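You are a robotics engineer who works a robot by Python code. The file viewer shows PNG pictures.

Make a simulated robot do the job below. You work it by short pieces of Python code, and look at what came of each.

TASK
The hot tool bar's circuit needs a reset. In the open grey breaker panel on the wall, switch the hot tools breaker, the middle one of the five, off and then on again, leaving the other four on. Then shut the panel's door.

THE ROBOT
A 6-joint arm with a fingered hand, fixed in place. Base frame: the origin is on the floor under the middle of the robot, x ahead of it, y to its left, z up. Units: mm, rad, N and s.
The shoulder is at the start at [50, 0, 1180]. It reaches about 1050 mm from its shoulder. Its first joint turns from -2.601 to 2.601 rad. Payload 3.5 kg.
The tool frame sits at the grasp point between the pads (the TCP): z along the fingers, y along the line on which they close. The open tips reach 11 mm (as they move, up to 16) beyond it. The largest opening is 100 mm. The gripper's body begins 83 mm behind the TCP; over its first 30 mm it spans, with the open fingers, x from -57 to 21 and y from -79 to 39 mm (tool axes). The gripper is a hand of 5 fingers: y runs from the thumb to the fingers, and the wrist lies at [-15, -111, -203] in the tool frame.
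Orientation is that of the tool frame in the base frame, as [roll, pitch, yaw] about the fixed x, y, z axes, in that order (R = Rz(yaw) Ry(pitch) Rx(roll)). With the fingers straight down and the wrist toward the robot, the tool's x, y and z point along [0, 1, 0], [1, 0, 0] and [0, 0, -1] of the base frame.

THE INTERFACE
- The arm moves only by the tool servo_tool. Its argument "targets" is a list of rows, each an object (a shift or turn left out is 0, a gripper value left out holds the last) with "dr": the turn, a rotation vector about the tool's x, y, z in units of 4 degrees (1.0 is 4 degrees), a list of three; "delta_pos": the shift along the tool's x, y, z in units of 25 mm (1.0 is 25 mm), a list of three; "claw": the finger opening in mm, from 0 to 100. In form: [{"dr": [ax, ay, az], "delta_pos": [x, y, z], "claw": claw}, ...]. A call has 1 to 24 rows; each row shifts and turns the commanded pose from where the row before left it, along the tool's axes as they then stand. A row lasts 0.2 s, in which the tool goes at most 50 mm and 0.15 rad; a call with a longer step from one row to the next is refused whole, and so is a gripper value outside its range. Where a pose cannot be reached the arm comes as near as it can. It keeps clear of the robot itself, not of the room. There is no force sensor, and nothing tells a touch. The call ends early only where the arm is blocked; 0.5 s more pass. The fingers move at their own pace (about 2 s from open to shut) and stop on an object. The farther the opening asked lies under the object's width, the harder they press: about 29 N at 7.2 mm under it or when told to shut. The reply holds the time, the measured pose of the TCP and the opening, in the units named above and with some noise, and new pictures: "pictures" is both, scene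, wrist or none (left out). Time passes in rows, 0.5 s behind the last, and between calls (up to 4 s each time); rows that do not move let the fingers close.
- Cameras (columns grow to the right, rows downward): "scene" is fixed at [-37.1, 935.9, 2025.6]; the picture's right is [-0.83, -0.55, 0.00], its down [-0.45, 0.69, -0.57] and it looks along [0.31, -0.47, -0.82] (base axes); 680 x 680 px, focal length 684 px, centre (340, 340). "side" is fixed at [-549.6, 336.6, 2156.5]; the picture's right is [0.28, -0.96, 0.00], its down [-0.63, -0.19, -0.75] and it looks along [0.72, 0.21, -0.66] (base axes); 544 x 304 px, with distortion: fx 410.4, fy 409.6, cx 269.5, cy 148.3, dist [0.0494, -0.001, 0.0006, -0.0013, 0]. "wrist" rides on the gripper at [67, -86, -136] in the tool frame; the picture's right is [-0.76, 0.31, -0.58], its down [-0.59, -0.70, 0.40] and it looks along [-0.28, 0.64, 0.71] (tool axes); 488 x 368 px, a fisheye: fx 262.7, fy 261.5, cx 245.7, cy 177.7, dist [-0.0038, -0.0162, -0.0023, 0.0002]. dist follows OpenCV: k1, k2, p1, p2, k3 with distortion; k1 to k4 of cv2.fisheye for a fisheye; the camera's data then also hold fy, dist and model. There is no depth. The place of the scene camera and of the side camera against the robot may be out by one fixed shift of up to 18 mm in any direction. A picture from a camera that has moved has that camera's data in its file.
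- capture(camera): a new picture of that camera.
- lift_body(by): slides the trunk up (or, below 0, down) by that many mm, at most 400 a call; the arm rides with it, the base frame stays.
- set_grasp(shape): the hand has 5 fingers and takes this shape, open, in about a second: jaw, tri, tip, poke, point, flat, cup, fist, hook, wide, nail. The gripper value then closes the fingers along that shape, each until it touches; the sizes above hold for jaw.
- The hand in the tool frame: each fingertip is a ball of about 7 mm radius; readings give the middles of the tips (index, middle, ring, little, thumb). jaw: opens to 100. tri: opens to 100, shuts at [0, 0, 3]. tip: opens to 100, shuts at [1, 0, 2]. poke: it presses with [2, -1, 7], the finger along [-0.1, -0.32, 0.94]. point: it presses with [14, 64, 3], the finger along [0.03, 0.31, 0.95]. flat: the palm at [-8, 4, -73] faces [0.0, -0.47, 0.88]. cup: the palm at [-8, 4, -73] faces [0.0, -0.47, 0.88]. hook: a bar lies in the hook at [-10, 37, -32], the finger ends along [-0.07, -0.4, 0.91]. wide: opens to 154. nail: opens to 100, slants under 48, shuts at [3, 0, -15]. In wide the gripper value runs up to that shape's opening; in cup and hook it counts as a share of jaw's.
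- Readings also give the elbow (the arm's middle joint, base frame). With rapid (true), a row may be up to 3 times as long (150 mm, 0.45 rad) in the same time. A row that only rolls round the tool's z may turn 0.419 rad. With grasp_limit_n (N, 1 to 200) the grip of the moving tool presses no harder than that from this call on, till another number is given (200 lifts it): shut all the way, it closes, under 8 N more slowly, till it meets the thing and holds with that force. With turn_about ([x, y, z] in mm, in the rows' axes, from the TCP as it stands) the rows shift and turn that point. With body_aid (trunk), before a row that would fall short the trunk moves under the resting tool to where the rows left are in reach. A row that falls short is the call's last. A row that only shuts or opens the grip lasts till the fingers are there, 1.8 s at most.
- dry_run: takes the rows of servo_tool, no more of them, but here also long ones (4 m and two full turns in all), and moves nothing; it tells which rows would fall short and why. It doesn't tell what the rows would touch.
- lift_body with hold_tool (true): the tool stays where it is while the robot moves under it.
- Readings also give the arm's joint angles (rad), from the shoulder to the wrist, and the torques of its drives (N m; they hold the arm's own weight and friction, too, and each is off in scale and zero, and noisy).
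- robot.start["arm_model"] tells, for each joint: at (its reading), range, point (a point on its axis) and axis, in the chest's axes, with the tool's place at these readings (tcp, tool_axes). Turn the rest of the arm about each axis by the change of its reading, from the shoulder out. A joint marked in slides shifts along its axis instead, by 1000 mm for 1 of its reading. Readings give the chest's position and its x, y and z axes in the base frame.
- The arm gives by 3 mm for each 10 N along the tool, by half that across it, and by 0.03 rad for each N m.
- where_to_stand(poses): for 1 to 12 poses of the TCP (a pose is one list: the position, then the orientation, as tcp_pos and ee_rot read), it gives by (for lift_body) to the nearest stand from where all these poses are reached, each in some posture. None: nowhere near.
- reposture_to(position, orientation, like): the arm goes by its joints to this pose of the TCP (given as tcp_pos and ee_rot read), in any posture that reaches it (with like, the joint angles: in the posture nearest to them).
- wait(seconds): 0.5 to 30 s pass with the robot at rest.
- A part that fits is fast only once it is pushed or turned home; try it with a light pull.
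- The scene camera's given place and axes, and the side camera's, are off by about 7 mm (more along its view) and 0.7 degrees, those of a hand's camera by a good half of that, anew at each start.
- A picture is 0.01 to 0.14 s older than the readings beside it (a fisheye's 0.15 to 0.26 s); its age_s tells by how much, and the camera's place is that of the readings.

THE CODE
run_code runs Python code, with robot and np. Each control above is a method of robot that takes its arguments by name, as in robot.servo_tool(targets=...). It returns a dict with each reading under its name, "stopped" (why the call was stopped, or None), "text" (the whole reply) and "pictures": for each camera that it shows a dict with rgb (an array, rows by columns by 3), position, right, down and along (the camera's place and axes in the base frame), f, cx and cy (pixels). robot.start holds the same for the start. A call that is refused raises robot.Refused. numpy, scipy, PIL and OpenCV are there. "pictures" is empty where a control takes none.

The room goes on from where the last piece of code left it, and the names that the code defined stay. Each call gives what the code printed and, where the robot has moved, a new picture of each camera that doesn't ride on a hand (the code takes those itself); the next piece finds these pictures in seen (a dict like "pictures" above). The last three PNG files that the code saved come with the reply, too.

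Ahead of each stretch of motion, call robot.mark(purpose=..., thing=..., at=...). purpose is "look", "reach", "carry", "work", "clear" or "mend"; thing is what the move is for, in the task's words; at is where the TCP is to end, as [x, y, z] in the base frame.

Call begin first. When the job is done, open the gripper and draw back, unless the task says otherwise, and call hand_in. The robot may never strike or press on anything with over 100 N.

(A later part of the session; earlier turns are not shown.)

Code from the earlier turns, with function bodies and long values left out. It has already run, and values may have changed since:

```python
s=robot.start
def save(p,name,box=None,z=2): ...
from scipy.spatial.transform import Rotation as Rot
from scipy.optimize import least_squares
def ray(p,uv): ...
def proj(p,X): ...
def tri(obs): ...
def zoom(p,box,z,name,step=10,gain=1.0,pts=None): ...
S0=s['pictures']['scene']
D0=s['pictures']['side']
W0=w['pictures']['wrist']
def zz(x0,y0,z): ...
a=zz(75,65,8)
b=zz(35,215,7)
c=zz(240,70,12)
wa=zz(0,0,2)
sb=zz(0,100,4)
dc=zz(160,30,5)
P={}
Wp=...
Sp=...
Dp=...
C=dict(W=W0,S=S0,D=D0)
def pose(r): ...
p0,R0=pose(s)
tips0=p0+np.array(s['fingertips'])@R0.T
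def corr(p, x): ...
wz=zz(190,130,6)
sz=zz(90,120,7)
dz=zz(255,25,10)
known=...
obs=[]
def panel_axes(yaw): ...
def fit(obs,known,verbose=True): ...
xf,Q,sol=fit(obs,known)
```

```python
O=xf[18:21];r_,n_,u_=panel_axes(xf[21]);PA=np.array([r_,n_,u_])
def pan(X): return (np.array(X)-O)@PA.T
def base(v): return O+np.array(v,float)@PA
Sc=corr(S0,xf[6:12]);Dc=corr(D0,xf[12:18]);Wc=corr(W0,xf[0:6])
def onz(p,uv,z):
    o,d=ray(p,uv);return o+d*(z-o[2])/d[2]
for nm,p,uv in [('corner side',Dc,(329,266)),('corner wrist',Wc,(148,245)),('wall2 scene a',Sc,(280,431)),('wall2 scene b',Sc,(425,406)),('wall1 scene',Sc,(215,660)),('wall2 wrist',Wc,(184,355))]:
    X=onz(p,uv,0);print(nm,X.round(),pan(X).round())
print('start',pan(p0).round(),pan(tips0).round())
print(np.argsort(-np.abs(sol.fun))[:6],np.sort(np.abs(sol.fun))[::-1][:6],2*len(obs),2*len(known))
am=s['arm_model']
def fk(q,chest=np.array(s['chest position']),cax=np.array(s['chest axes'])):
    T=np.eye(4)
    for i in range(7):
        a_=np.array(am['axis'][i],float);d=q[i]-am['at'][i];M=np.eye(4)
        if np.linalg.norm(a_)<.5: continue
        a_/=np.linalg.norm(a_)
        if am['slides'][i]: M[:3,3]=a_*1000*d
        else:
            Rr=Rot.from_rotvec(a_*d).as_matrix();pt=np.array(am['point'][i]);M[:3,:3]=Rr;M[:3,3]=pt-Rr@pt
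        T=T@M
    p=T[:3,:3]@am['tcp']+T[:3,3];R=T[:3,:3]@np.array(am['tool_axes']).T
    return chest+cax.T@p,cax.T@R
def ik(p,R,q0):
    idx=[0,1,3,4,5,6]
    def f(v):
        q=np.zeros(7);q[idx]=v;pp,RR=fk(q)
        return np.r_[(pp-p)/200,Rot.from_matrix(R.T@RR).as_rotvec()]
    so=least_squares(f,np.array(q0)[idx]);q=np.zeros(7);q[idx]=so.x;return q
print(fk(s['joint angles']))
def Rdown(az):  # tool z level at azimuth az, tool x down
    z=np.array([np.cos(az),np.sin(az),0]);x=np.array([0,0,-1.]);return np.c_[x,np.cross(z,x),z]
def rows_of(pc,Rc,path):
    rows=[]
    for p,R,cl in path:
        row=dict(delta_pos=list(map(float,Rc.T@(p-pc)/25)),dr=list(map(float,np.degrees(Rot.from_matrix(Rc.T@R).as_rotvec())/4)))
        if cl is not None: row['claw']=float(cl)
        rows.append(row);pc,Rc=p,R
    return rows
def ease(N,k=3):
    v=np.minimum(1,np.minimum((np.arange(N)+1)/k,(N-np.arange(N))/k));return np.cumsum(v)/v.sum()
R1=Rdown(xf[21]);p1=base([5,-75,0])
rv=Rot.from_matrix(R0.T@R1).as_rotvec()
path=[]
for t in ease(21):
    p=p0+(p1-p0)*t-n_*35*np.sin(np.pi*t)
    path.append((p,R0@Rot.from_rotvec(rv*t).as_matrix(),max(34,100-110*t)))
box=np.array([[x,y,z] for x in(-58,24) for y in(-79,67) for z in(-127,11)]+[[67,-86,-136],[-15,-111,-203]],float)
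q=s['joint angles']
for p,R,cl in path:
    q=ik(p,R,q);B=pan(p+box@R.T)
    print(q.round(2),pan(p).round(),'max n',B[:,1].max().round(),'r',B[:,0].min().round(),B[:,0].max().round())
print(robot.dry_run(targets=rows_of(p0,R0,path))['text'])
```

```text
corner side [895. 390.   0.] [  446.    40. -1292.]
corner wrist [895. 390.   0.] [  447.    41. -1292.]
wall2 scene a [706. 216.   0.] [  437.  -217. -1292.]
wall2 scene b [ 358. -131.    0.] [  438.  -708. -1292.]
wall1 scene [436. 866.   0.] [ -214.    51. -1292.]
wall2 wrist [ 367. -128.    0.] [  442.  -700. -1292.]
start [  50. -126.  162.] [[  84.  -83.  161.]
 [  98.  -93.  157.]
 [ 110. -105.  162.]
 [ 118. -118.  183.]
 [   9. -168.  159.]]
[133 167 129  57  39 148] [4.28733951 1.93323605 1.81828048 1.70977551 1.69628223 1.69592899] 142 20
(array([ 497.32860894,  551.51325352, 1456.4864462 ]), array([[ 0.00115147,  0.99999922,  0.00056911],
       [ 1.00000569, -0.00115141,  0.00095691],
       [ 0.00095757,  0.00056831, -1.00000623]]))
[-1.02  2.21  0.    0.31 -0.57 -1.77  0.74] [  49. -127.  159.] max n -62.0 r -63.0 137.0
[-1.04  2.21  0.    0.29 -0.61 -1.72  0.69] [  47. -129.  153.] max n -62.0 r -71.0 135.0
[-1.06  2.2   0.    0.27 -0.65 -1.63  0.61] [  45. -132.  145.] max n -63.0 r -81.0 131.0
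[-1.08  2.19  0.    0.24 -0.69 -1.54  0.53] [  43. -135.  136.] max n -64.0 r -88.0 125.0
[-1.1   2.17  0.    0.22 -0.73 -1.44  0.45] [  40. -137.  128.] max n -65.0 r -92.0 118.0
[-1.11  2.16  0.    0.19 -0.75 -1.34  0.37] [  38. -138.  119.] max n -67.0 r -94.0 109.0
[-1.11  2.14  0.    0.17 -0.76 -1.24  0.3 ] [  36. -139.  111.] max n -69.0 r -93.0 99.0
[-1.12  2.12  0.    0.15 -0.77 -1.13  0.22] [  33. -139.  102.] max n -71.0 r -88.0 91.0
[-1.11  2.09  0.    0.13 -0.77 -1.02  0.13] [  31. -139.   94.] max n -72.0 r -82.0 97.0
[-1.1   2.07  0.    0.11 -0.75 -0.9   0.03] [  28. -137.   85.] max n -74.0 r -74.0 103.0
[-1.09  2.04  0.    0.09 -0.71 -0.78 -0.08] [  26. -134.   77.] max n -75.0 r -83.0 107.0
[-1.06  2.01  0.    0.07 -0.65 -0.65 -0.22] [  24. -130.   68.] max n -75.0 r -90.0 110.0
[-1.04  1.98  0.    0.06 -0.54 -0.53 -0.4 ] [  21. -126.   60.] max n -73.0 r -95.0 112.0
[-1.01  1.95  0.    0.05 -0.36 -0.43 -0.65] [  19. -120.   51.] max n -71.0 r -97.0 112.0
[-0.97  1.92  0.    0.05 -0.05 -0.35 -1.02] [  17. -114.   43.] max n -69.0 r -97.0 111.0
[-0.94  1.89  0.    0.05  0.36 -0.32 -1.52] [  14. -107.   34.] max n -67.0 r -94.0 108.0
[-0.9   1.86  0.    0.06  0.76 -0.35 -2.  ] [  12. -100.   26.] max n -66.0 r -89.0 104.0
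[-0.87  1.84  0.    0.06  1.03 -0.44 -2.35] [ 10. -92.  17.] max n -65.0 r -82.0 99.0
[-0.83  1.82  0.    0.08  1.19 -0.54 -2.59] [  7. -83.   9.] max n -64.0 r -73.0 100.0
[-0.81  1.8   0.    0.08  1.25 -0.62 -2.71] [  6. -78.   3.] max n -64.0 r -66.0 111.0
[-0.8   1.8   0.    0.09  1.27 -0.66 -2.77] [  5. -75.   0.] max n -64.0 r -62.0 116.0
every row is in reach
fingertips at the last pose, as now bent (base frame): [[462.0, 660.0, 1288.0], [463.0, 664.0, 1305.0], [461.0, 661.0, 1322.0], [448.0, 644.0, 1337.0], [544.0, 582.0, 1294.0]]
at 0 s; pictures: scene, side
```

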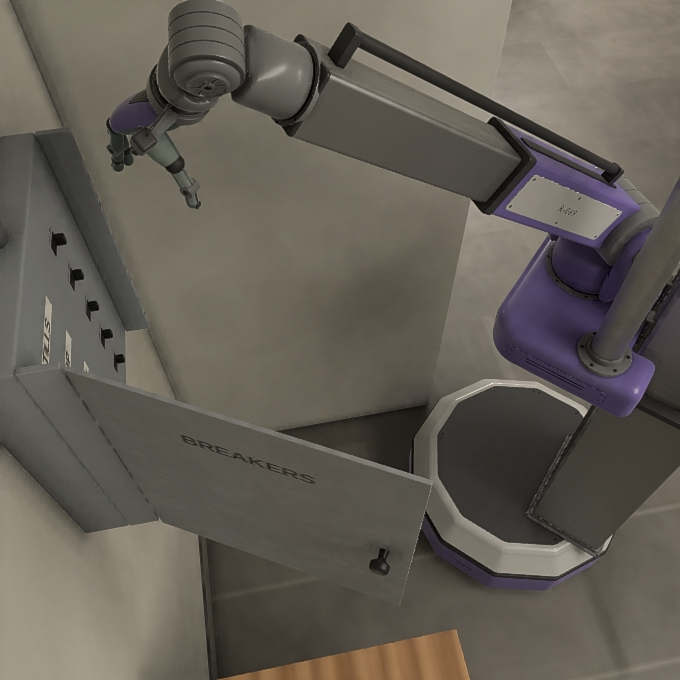

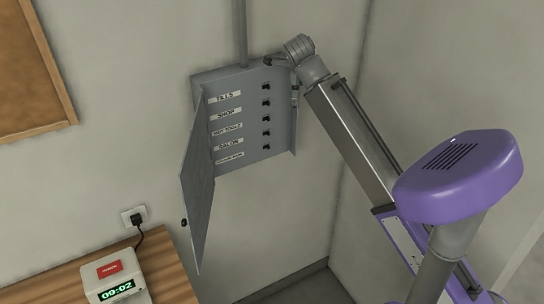

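```python
robot.mark(purpose='reach',thing='hot tools breaker',at=[float(v) for v in p1])
g=robot.set_grasp(shape='tip');print(g['fingertips'],g['finger_gap'])
cmd=[p0,R0]
def go(path,**kw):
    global last
    r=robot.servo_tool(targets=rows_of(cmd[0],cmd[1],path),**kw)
    cmd[0],cmd[1]=path[-1][0],path[-1][1]
    p,R=pose(r);last=r
    print('stopped',r['stopped'],'| panel pos',pan(p).round(1),'err',(PA@(p-cmd[0])).round(1),'rot err',np.degrees(Rot.from_matrix(cmd[1].T@R).as_rotvec()).round(2))
    print(r['text'])
    return r
r1=go(path)
c1=robot.capture(camera='wrist');W1=c1['pictures']['wrist']
save(W1,'w.png',z=2)
print(pan(pose(r1)[0]+np.array(r1['fingertips'])@pose(r1)[1].T).round(1))
```

```text
[[0.9, 54.8, 0.0], [-9.4, -9.8, -30.3], [-24.1, -14.9, -34.2], [-34.8, -13.9, -40.5], [-0.1, -58.4, 2.8]] 99.6
stopped None | panel pos [  5.7 -75.9   1.7] err [ 0.7 -0.9  1.7] rot err [0.08 0.05 0.15]
clock: 6.2
tcp_pos: [501.5, 621.0, 1294.0]
ee_rot: [1.909, 1.568, 2.69]
finger_gap: 29.6
shape: tip
fingertips: [[-0.8, 24.8, 4.5], [-8.5, -11.3, -32.2], [-24.1, -16.6, -40.9], [-32.7, -15.4, -48.1], [0.6, -25.2, 2.7]]
joint angles: [-0.799, 1.803, 0.0, 0.087, 1.269, -0.66, -2.759]
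joint torques: [0.14, 17.23, -2.03, 7.19, 0.76, 0.45, 0.18]
elbow: [367.8, 325.6, 1288.0]
joints allow a turn about the tool's z of: [0.524, -2.094]
trunk travel left (down, up): [-675.0, 35.0]
chest position: [1.0, 2.2, 1179.0]
chest axes: [[1.0, 0.0, -0.0003], [0.0, 1.0, -0.0017], [0.0003, 0.0017, 1.0]]
[[ -19.1  -71.3    2.6]
 [  17.  -108.1   10.2]
 [  22.3 -116.8   25.8]
 [  21.1 -123.9   34.4]
 [  30.9  -73.2    1.1]]
at 6 s; pictures: scene, side, w.png
```

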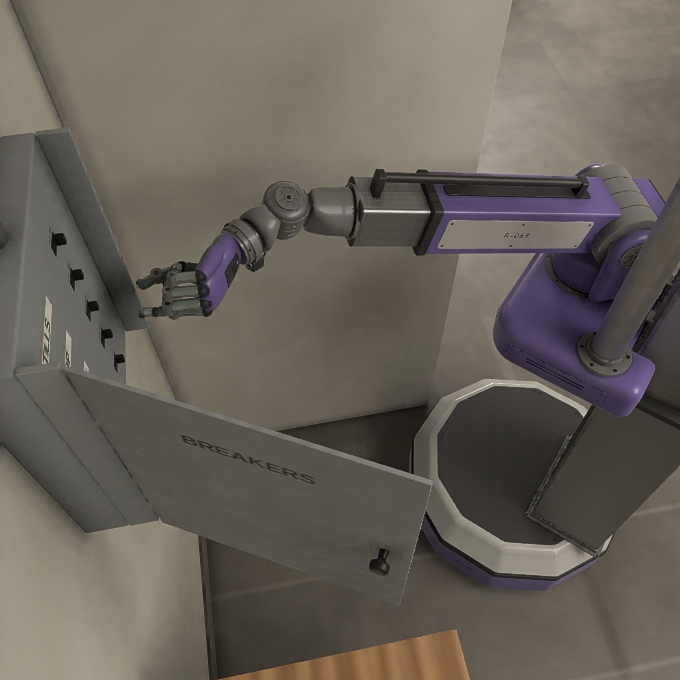

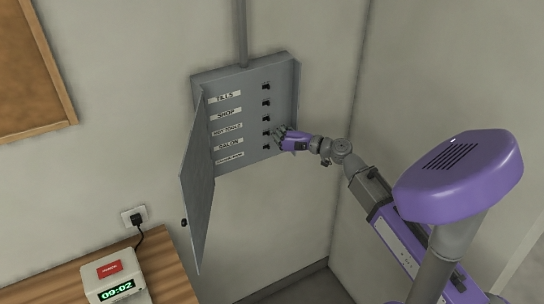

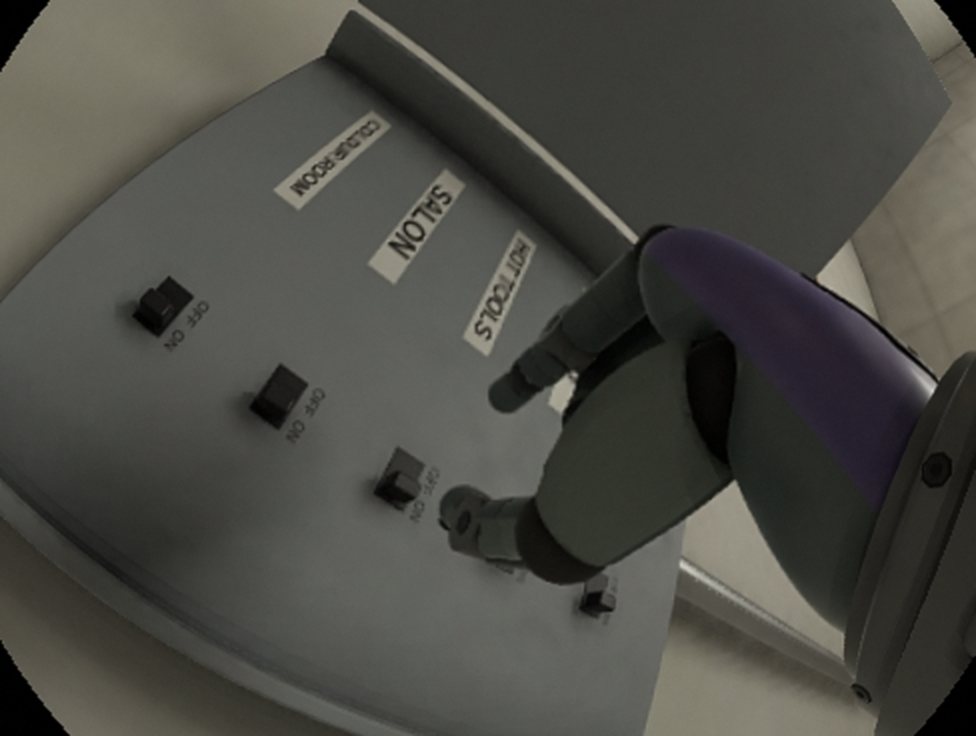

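```python
S1=seen['scene'];D1=seen['side']
pp,RR=pose(c1);tips1=pp+np.array(c1['fingertips'])@RR.T
W1c=corr(W1,xf[:6])
sl=np.array([Q[f's{i}{k}'] for i in range(5) for k in('TL','TR','BL','BR')])
zoom(W1,(55,125,175,230),9,'a.png',gain=2.2,pts=proj(W1c,sl))
zoom(W1,(175,175,285,290),9,'b.png',gain=2.2,pts=proj(W1c,np.vstack([sl,tips1])))
zoom(S1,(70,250,220,340),7,'c.png',gain=1.6,pts=proj(Sc,np.vstack([sl,tips1])))
print(c1['fingertips'],c1['finger_gap'])
```

```text
Traceback (most recent call last):
  File "code8", line 3, in <module>
    pp,RR=pose(c1);tips1=pp+np.array(c1['fingertips'])@RR.T
          ~~~~^^^^
  File "code4", line 2, in pose
    def pose(r): return np.array(r['tcp_pos'],float),Rot.from_euler('xyz',r['ee_rot']).as_matrix()
                                 ~^^^^^^^^^^^
KeyError: 'tcp_pos'
at 6 s; pictures: none, as the robot has not moved
```

```python
pp,RR=pose(r1);tips1=pp+np.array(r1['fingertips'])@RR.T
W1c=corr(W1,xf[:6])
sl=np.array([Q[f's{i}{k}'] for i in range(5) for k in('TL','TR','BL','BR')])
zoom(W1,(55,125,175,230),9,'a.png',gain=2.2,pts=proj(W1c,sl))
zoom(W1,(175,175,285,290),9,'b.png',gain=2.2,pts=proj(W1c,np.vstack([sl,tips1])))
zoom(S1,(70,250,220,340),7,'c.png',gain=1.6,pts=proj(Sc,np.vstack([sl,tips1])))
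print({k:v for k,v in W1.items() if k!='rgb'}, RR.T@(W1['position']-pp), R0.T@(W0['position']-p0))
```

```text
{'position': array([ 464.1,  464. , 1227.8]), 'right': array([-0.6232, -0.1902,  0.7586]), 'down': array([ 0.7801, -0.2214,  0.5853]), 'along': array([0.0566, 0.9564, 0.2864]), 'f': 262.7, 'cx': 245.7, 'cy': 177.7, 'fy': 261.5, 'dist': array([-0.0038, -0.0162, -0.0023,  0.0002]), 'model': 'fisheye', 'age_s': 0.209} [  66.10225049  -85.34823108 -137.02690222] [  66.5685787   -87.20057509 -136.31498096]
at 6 s; pictures: a.png, b.png, c.png
```

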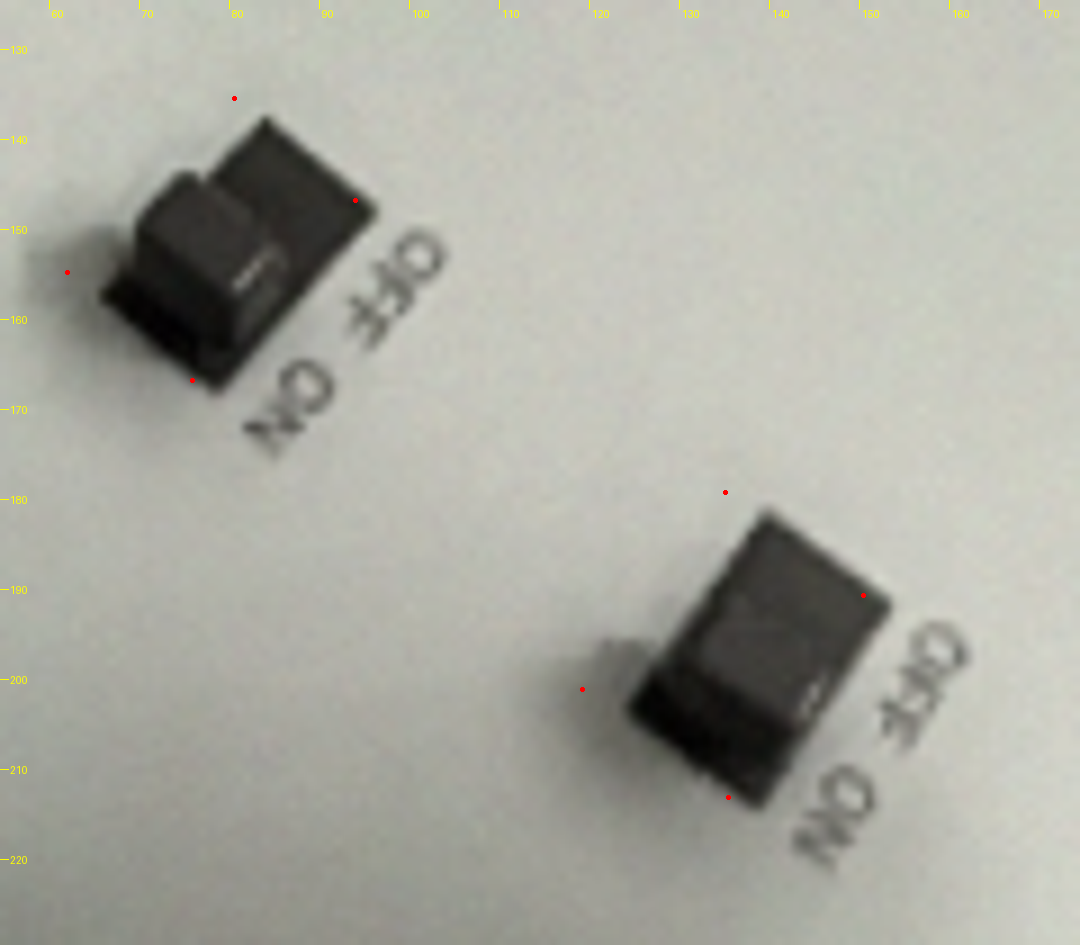

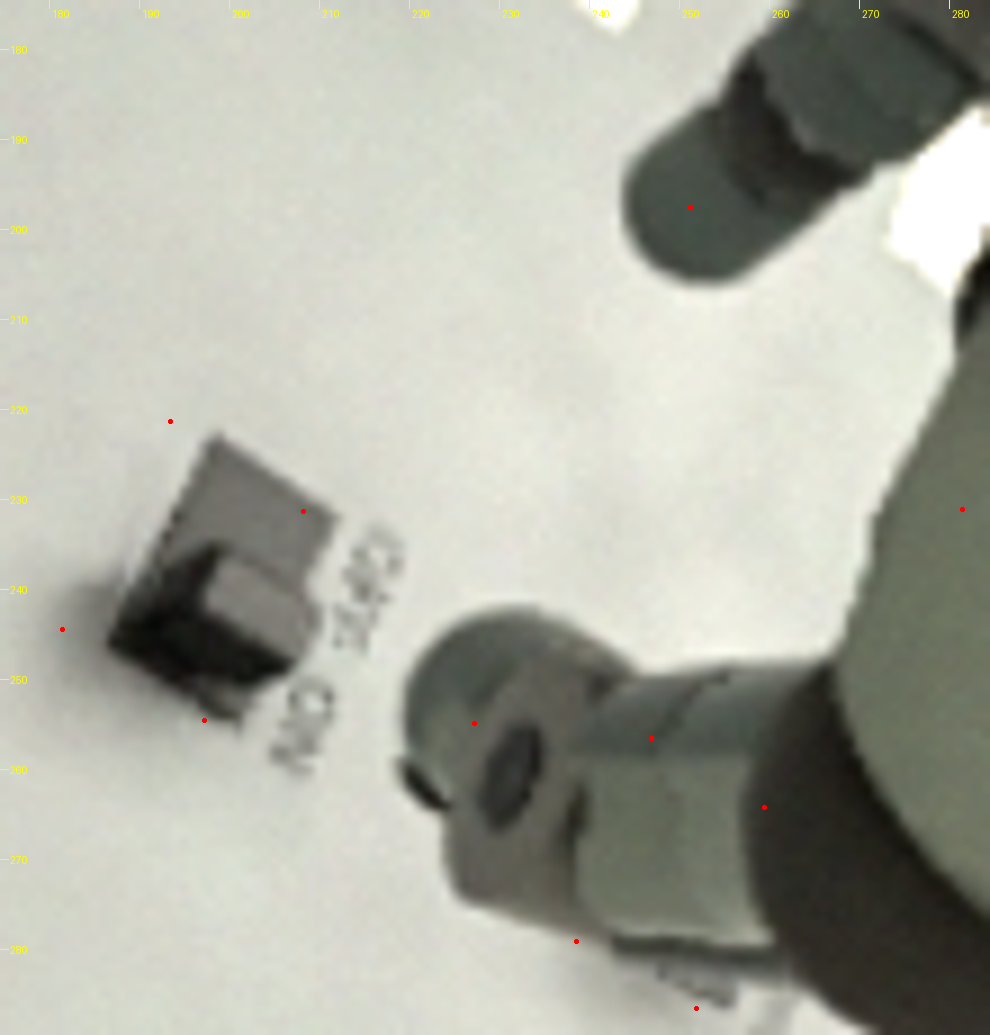

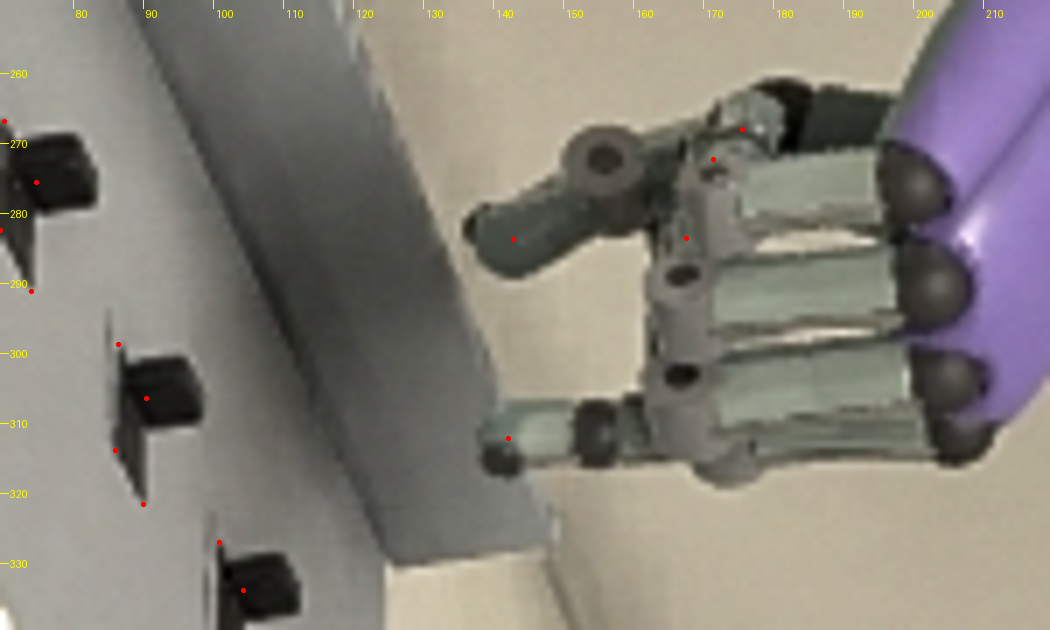

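```python
a=zz(55,125,9);b=zz(175,175,9);c=zz(70,250,7)
new={'s4BL':a(266,115),'s4TL':a(379,210),'s4TR':a(217,396),'s4BR':a(98,295),
's3BL':a(767,509),'s3TL':a(893,604),'s3TR':a(760,812),'s3BR':a(624,708),
's2BL':b(216,432),'s2TL':b(339,518),'s2TR':b(240,727),'s2BR':b(105,646),'tip2':b(260,602),
'doorBotHinge':wa(358,5),'doorTopFree':wa(951,102)}
obs2=[o for o in obs if o[2]!='flBotIn']+[('W',W1,k,v) for k,v in new.items() if not k.startswith('door')]+[o for o in obs if o[2]=='flBotIn']
known2=known+[('W',W1,tips1[0],b(703,205)),('W',W1,tips1[4],b(492,697)),('S',S1,tips1[4],c(513,240)),('S',S1,tips1[0],c(510,435))]
xf2,Q2,sol2=fit(obs2,known2)
i=np.argsort(-np.abs(sol2.fun))[:8]
print([( (obs2[j//2][0],obs2[j//2][2]) if j<2*len(obs2) else j-2*len(obs2),round(sol2.fun[j],1)) for j in i])
W1c=corr(W1,xf2[:6])
print(proj(W1c,[Q2['doorBotHinge'],Q2['doorTopFree'],Q2['doorBotFree']]),new['doorBotHinge'],new['doorTopFree'])
print('old-frame',pan(xf2[18:21]).round(1),pan(Q2['tip2']).round(1))
```

```text
rms 0.7283747571997384 max 4.328493942307053
W [-3.4  2.5 -0.6] [-0.29  0.35 -0.45]
S [-5.2  3.7  3.6] [-0.28 -0.58 -0.3 ]
D [ 0.8 -0.1  5.1] [ 0.14 -0.15 -0.25]
O [ 550.1  677.9 1295. ] yaw 44.95 [65.  25.9 16.2] sd [0.23  0.5   0.327 0.009 0.252 0.234 0.261]
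boxTopLeftFront  [ 391.2  838.3 1496.3] panel [-225.8    0.9  201.3]
doorBotFree      [  27.6  720.4 1097.2] panel [-399.2 -339.7 -197.8]
doorBotHinge     [ 358.9  810.6 1097.6] panel [-229.   -41.5 -197.4]
doorTopFree      [  28.3  720.4 1495.5] panel [-398.7 -339.2  200.5]
doorTopHinge     [ 358.8  810.6 1495.6] panel [-229.   -41.6  200.6]
flBotIn          [ 623.7  605.1 1103.2] panel [ 103.5    0.6 -191.8]
flBotOut         [ 596.9  576.3 1103. ] panel [ 105.   -38.7 -192.1]
flTopOut         [ 596.9  575.7 1500.3] panel [105.4 -39.1 205.2]
knob             [  50.5  747.4 1298.3] panel [-402.2 -304.4    3.3]
tip0             [ 545.4  666.  1425.8] panel [  5.1 -11.7 130.8]
tip1             [ 546.3  665.9 1359.3] panel [  5.8 -11.2  64.3]
tip2             [ 545.6  666.2 1295.6] panel [  5.2 -11.4   0.6]
[(('D', 'doorBotHinge'), np.float64(4.3)), (np.int64(6), np.float64(3.4)), (np.int64(23), np.float64(3.3)), (('S', 's3TL'), np.float64(2.1)), (('D', 'boxTopLeftFront'), np.float64(-2.0)), (('S', 's2TL'), np.float64(2.0)), (np.int64(7), np.float64(2.0)), (('D', 'doorTopHinge'), np.float64(1.9))]
[[ 174.95396248    1.10325238]
 [ 474.83176485   49.90149011]
 [ 326.03989319 -114.70277225]] (178.5, 2.0) (475.0, 50.5)
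old-frame [-0.4 -1.3  2.7] [  4.8 -12.7   3.3]
at 6 s; pictures: none, as the robot has not moved
```

```python
O=xf2[18:21];r_,n_,u_=panel_axes(xf2[21]);PA=np.array([r_,n_,u_])
Sc=corr(S0,xf2[6:12]);Dc=corr(D0,xf2[12:18])
def onn(p,uv,nn):
    o,d=ray(p,uv);return pan(o+d*((O+n_*nn-o)@n_)/(d@n_))
print([onn(W1c,b(*q_),-11.4).round(1) for q_ in [(224,545),(197,600),(295,660),(322,605)]])
off=np.array([0.4,-0.8,1.3])
def line(pt,N,cl=None,R=None,k=2):
    R=cmd[1] if R is None else R
    rv=Rot.from_matrix(cmd[1].T@R).as_rotvec()
    return [(cmd[0]+(pt-cmd[0])*t,cmd[1]@Rot.from_rotvec(rv*t).as_matrix(),cl) for t in ease(N,k)]
tg=np.array([5.2,-13.5,0.0])
st=pan(cmd[0]);en=tg-off
path=[]
for f_,g_ in [(.15,.3),(.4,.7),(.65,1),(.83,1),(.94,1),(1,1)]:
    path.append((base([st[0]+(en[0]-st[0])*g_,st[1]+(en[1]-st[1])*f_,st[2]+(en[2]-st[2])*g_]),R1,18))
robot.mark(purpose='reach',thing='hot tools breaker',at=[float(v) for v in base(tg)])
r2=go(path)
def look(r,tag=''):
    W=robot.capture(camera='wrist')['pictures']['wrist'];S=robot.capture(camera='scene')['pictures']['scene']
    pp,RR=pose(r);tp=pp+np.array(r['fingertips'])@RR.T
    print('index,thumb in panel',pan(tp[[0,4]]).round(1))
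    sl=np.array([Q2[f's{i}{k}'] for i in range(5) for k in('TL','TR','BL','BR')])
    zoom(W,(190,170,300,280),9,'a.png',gain=2.5,pts=proj(corr(W,xf2[:6]),np.vstack([sl,tp[[0,4]]])))
    zoom(S,(60,265,150,345),11,'b.png',gain=1.9,pts=proj(Sc,np.vstack([sl,tp[[0,4]]])))
    return W,S
W2,S2=look(r2)
```

```text
[array([  2.2, -11.4,  -5.1]), array([  8.6, -11.4,  -5.1]), array([  8.4, -11.4,   6.3]), array([  1.8, -11.4,   6.5])]
stopped None | panel pos [  5.4 -14.1   1.3] err [ 0.6 -1.4  2.6] rot err [0.08 0.06 0.27]
clock: 7.8
tcp_pos: [543.9, 664.1, 1296.3]
ee_rot: [1.787, 1.566, 2.568]
finger_gap: 17.1
shape: tip
fingertips: [[0.8, 15.5, 3.1], [-8.7, -12.5, -31.9], [-24.1, -16.6, -40.9], [-34.0, -16.3, -48.9], [0.7, -17.2, 3.1]]
joint angles: [-0.799, 1.782, 0.0, 0.148, 1.295, -0.654, -2.791]
joint torques: [0.33, 18.81, -1.9, 6.33, 0.76, 0.42, 0.19]
elbow: [411.3, 370.2, 1289.6]
joints allow a turn about the tool's z of: [0.524, -1.92]
trunk travel left (down, up): [-675.0, 35.0]
chest position: [1.1, 2.4, 1179.0]
chest axes: [[1.0, 0.0, -0.0004], [0.0, 1.0, -0.0018], [0.0004, 0.0018, 1.0]]
index,thumb in panel [[-10.1 -11.    0.5]
 [ 22.6 -11.1   0.5]]
at 8 s; pictures: scene, side, a.png, b.png
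```

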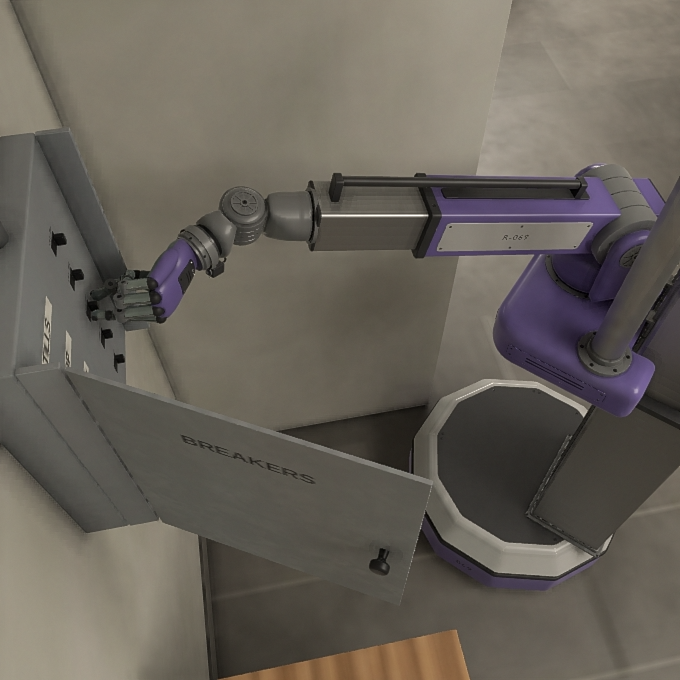

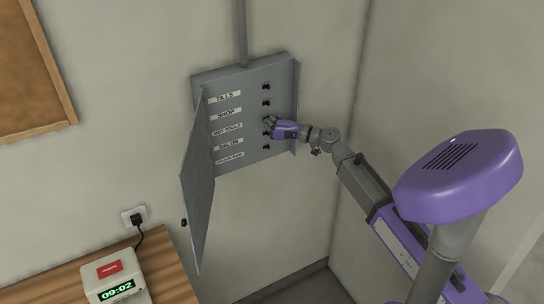

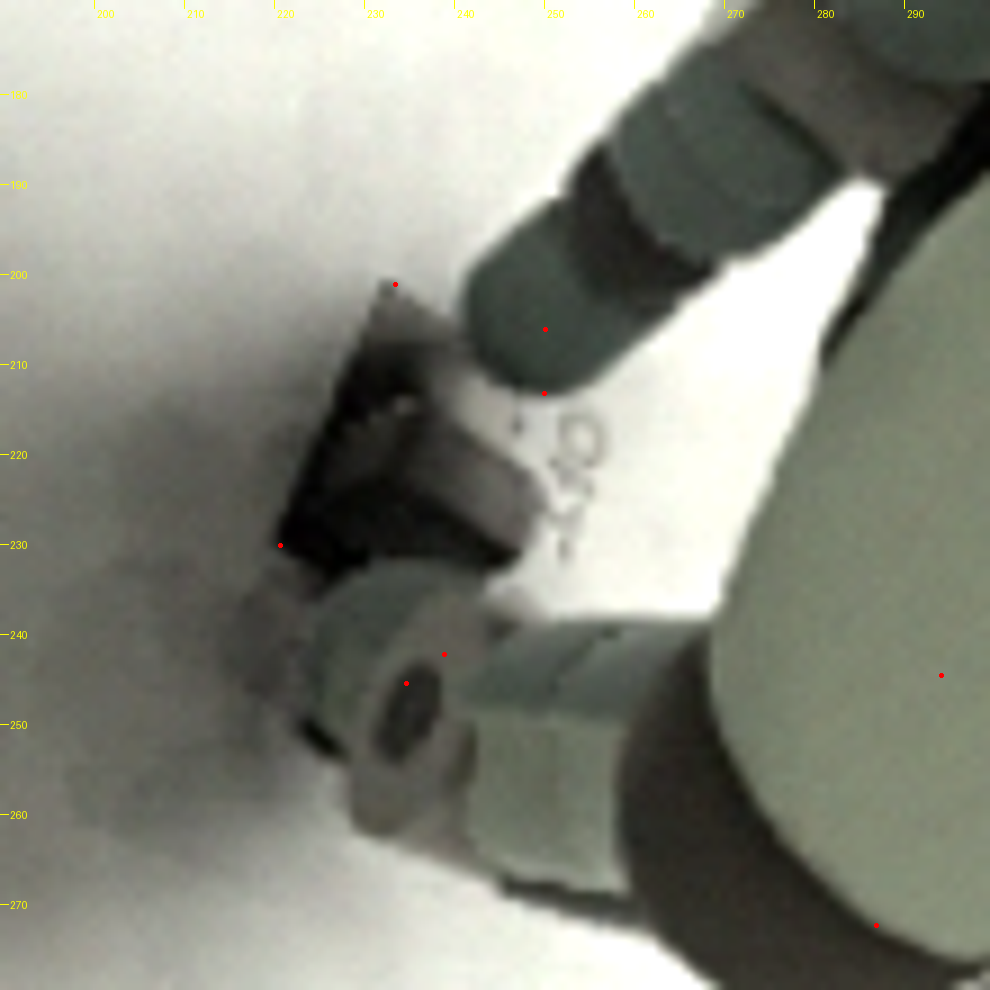

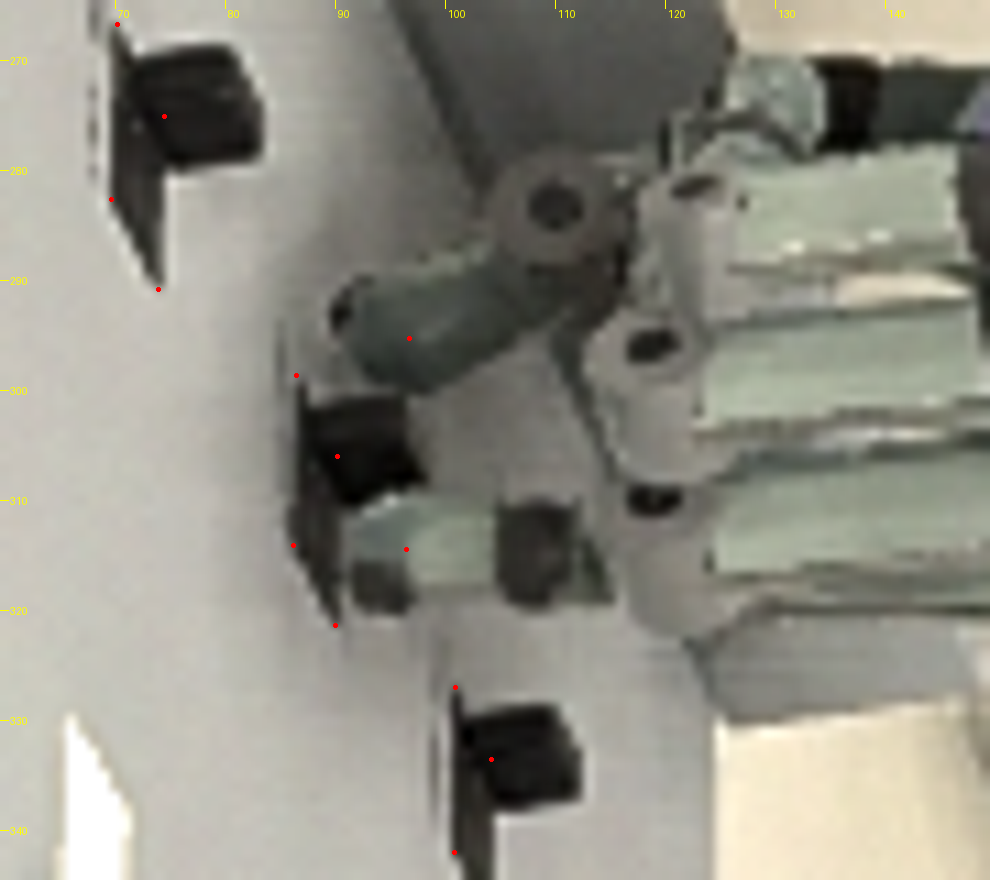

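```python
st=pan(cmd[0])
path=[(base(st+np.array([dr_,dn,0])),R1,None) for dr_,dn in [(-2,2.3),(-6,2.3),(-10,2.3),(-14,2.3),(-17.5,2.3)]]
robot.mark(purpose='work',thing='hot tools breaker',at=[float(v) for v in path[-1][0]])
r3=go(path)
W3,S3=look(r3)
```

```text
stopped None | panel pos [-12.2 -12.6   0.4] err [ 0.5 -2.2  1.7] rot err [0.19 0.06 0.27]
clock: 9.1
tcp_pos: [532.5, 677.6, 1295.4]
ee_rot: [1.787, 1.566, 2.566]
finger_gap: 19.0
shape: tip
fingertips: [[0.8, 15.5, 3.1], [-8.7, -12.5, -31.9], [-24.1, -16.6, -40.9], [-34.0, -16.3, -48.9], [-0.3, -18.3, 2.4]]
joint angles: [-0.831, 1.782, 0.0, 0.15, 1.278, -0.625, -2.779]
joint torques: [-1.54, 17.92, -1.84, 6.7, 0.93, 0.24, 0.16]
elbow: [397.9, 379.8, 1293.1]
joints allow a turn about the tool's z of: [0.524, -2.094]
trunk travel left (down, up): [-675.0, 35.0]
chest position: [1.2, 2.2, 1179.0]
chest axes: [[1.0, -0.0001, -0.0005], [0.0001, 1.0, -0.0017], [0.0005, 0.0017, 1.0]]
index,thumb in panel [[-27.7  -9.4  -0.4]
 [  6.1 -10.3   0.6]]
at 9 s; pictures: scene, side, a.png, b.png
```

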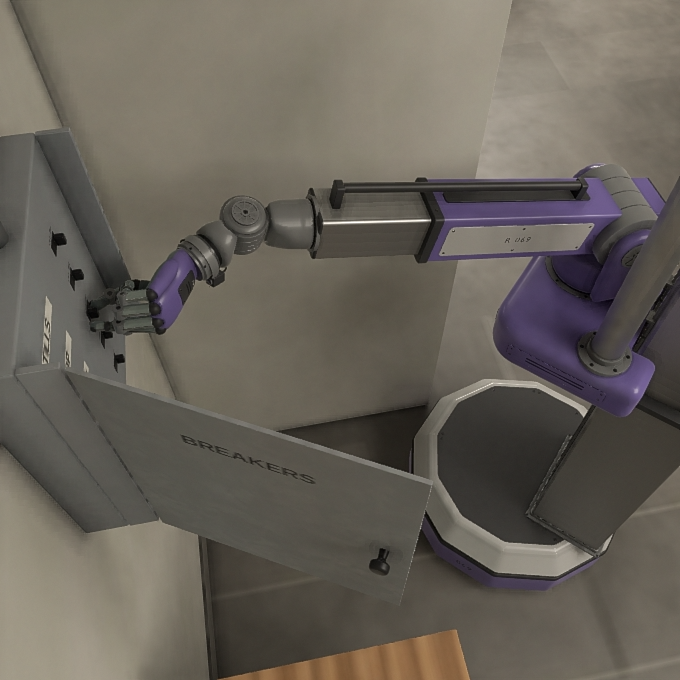

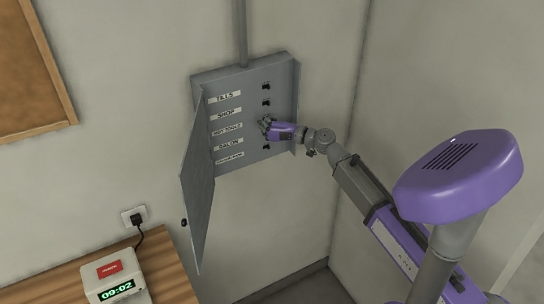

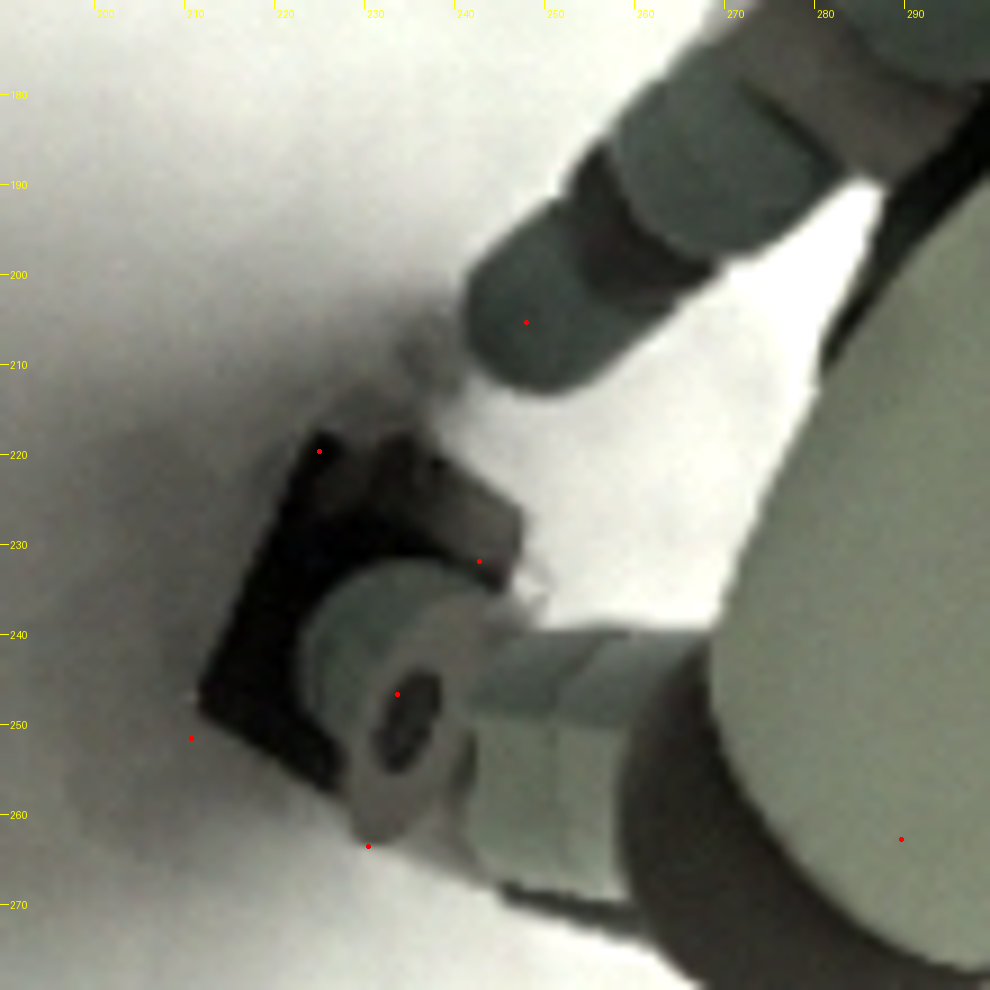

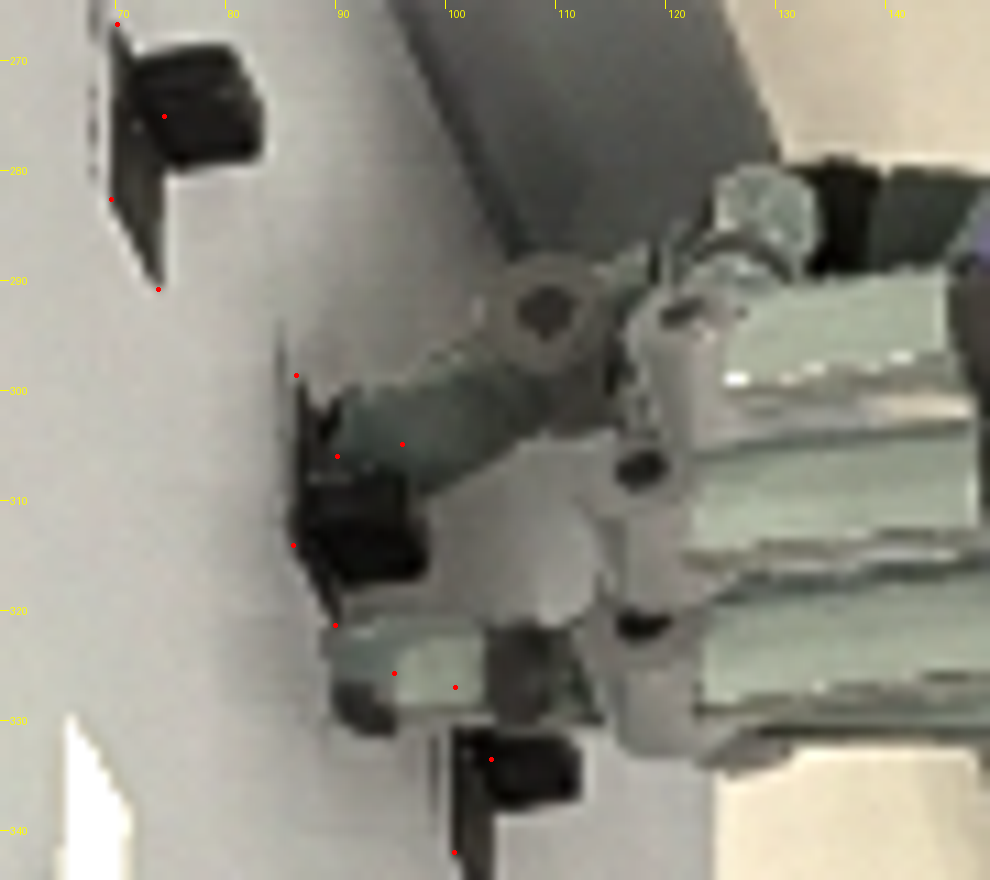

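```python
a=zz(190,170,9)
for nm,W,pts_,sc in [('before',W2,[(420,405),(545,490),(522,555),(395,470)],[(385,280),(277,540)]),('after',W3,[(420,440),(523,515),(505,582),(400,505)],[(320,433),(196,705)])]:
    Wk=corr(W,xf2[:6])
    print(nm,[onn(Wk,a(*q_),-11.4).round(1) for q_ in pts_],'slot BL,BR',[onn(Wk,a(*q_),0).round(1) for q_ in sc])
im=np.hstack([S0['rgb'][255:345,60:130],S2['rgb'][255:345,60:130],S3['rgb'][255:345,60:130]])
save(np.clip(im*2.2,0,255).astype(np.uint8),'c.png',z=6)
```

```text
before [array([  2.8, -11.4,  -7. ]), array([  2.5, -11.4,   5.2]), array([  8.5, -11.4,   5.3]), array([  8.6, -11.4,  -6.9])] slot BL,BR [array([-12.7,  -0. ,  -9.1]), array([12.7, -0. , -8.5])]
after [array([-11.8, -11.4,  -5.8]), array([-11.6, -11.4,   4.3]), array([ -5.9, -11.4,   4.8]), array([ -6.3, -11.4,  -5.3])] slot BL,BR [array([-14.4,  -0. ,  -8.7]), array([10.5, -0. , -8.8])]
at 9 s; pictures: c.png
```

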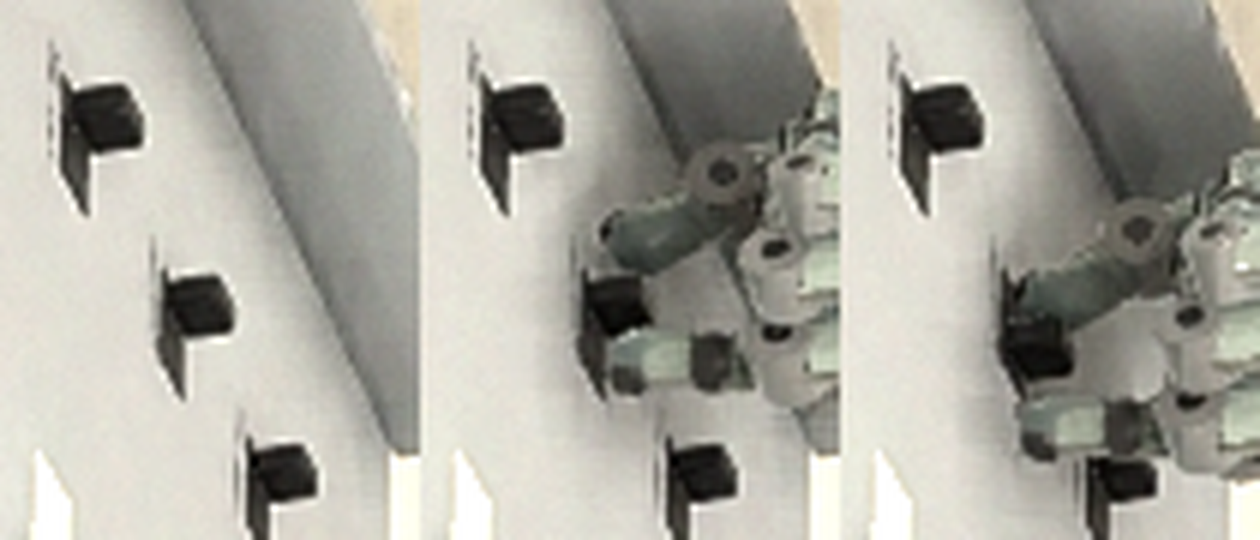

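```python
st=pan(cmd[0])
path=[(base(st+np.array([dr_,0.3,0])),R1,None) for dr_ in [3.5,8.5,12.5,16.5,20.5,23.5]]
robot.mark(purpose='work',thing='hot tools breaker',at=[float(v) for v in path[-1][0]])
r4=go(path)
W4,S4=look(r4)
im=np.hstack([S0['rgb'][255:345,60:130],S3['rgb'][255:345,60:130],S4['rgb'][255:345,60:130]])
save(np.clip(im*2.2,0,255).astype(np.uint8),'c.png',z=6)
```

```text
stopped None | panel pos [ 11.7 -11.3   0.6] err [ 0.9 -1.2  1.9] rot err [0.08 0.06 0.27]
clock: 10.6
tcp_pos: [550.3, 661.6, 1295.6]
ee_rot: [1.787, 1.566, 2.568]
finger_gap: 18.9
shape: tip
fingertips: [[0.5, 16.6, 2.6], [-8.7, -12.5, -31.9], [-24.1, -16.6, -40.9], [-34.0, -16.3, -48.9], [-0.5, -16.9, 3.0]]
joint angles: [-0.791, 1.78, 0.0, 0.15, 1.302, -0.663, -2.8]
joint torques: [0.03, 18.7, -1.81, 6.5, 0.83, 0.45, 0.12]
elbow: [414.0, 368.5, 1291.0]
joints allow a turn about the tool's z of: [0.524, -1.92]
trunk travel left (down, up): [-675.0, 35.0]
chest position: [1.1, 2.4, 1179.0]
chest axes: [[1.0, 0.0, -0.0005], [0.0, 1.0, -0.0018], [0.0005, 0.0018, 1.0]]
index,thumb in panel [[-4.9 -8.7  0.2]
 [28.6 -8.4  1. ]]
at 11 s; pictures: scene, side, a.png, b.png, c.png
```

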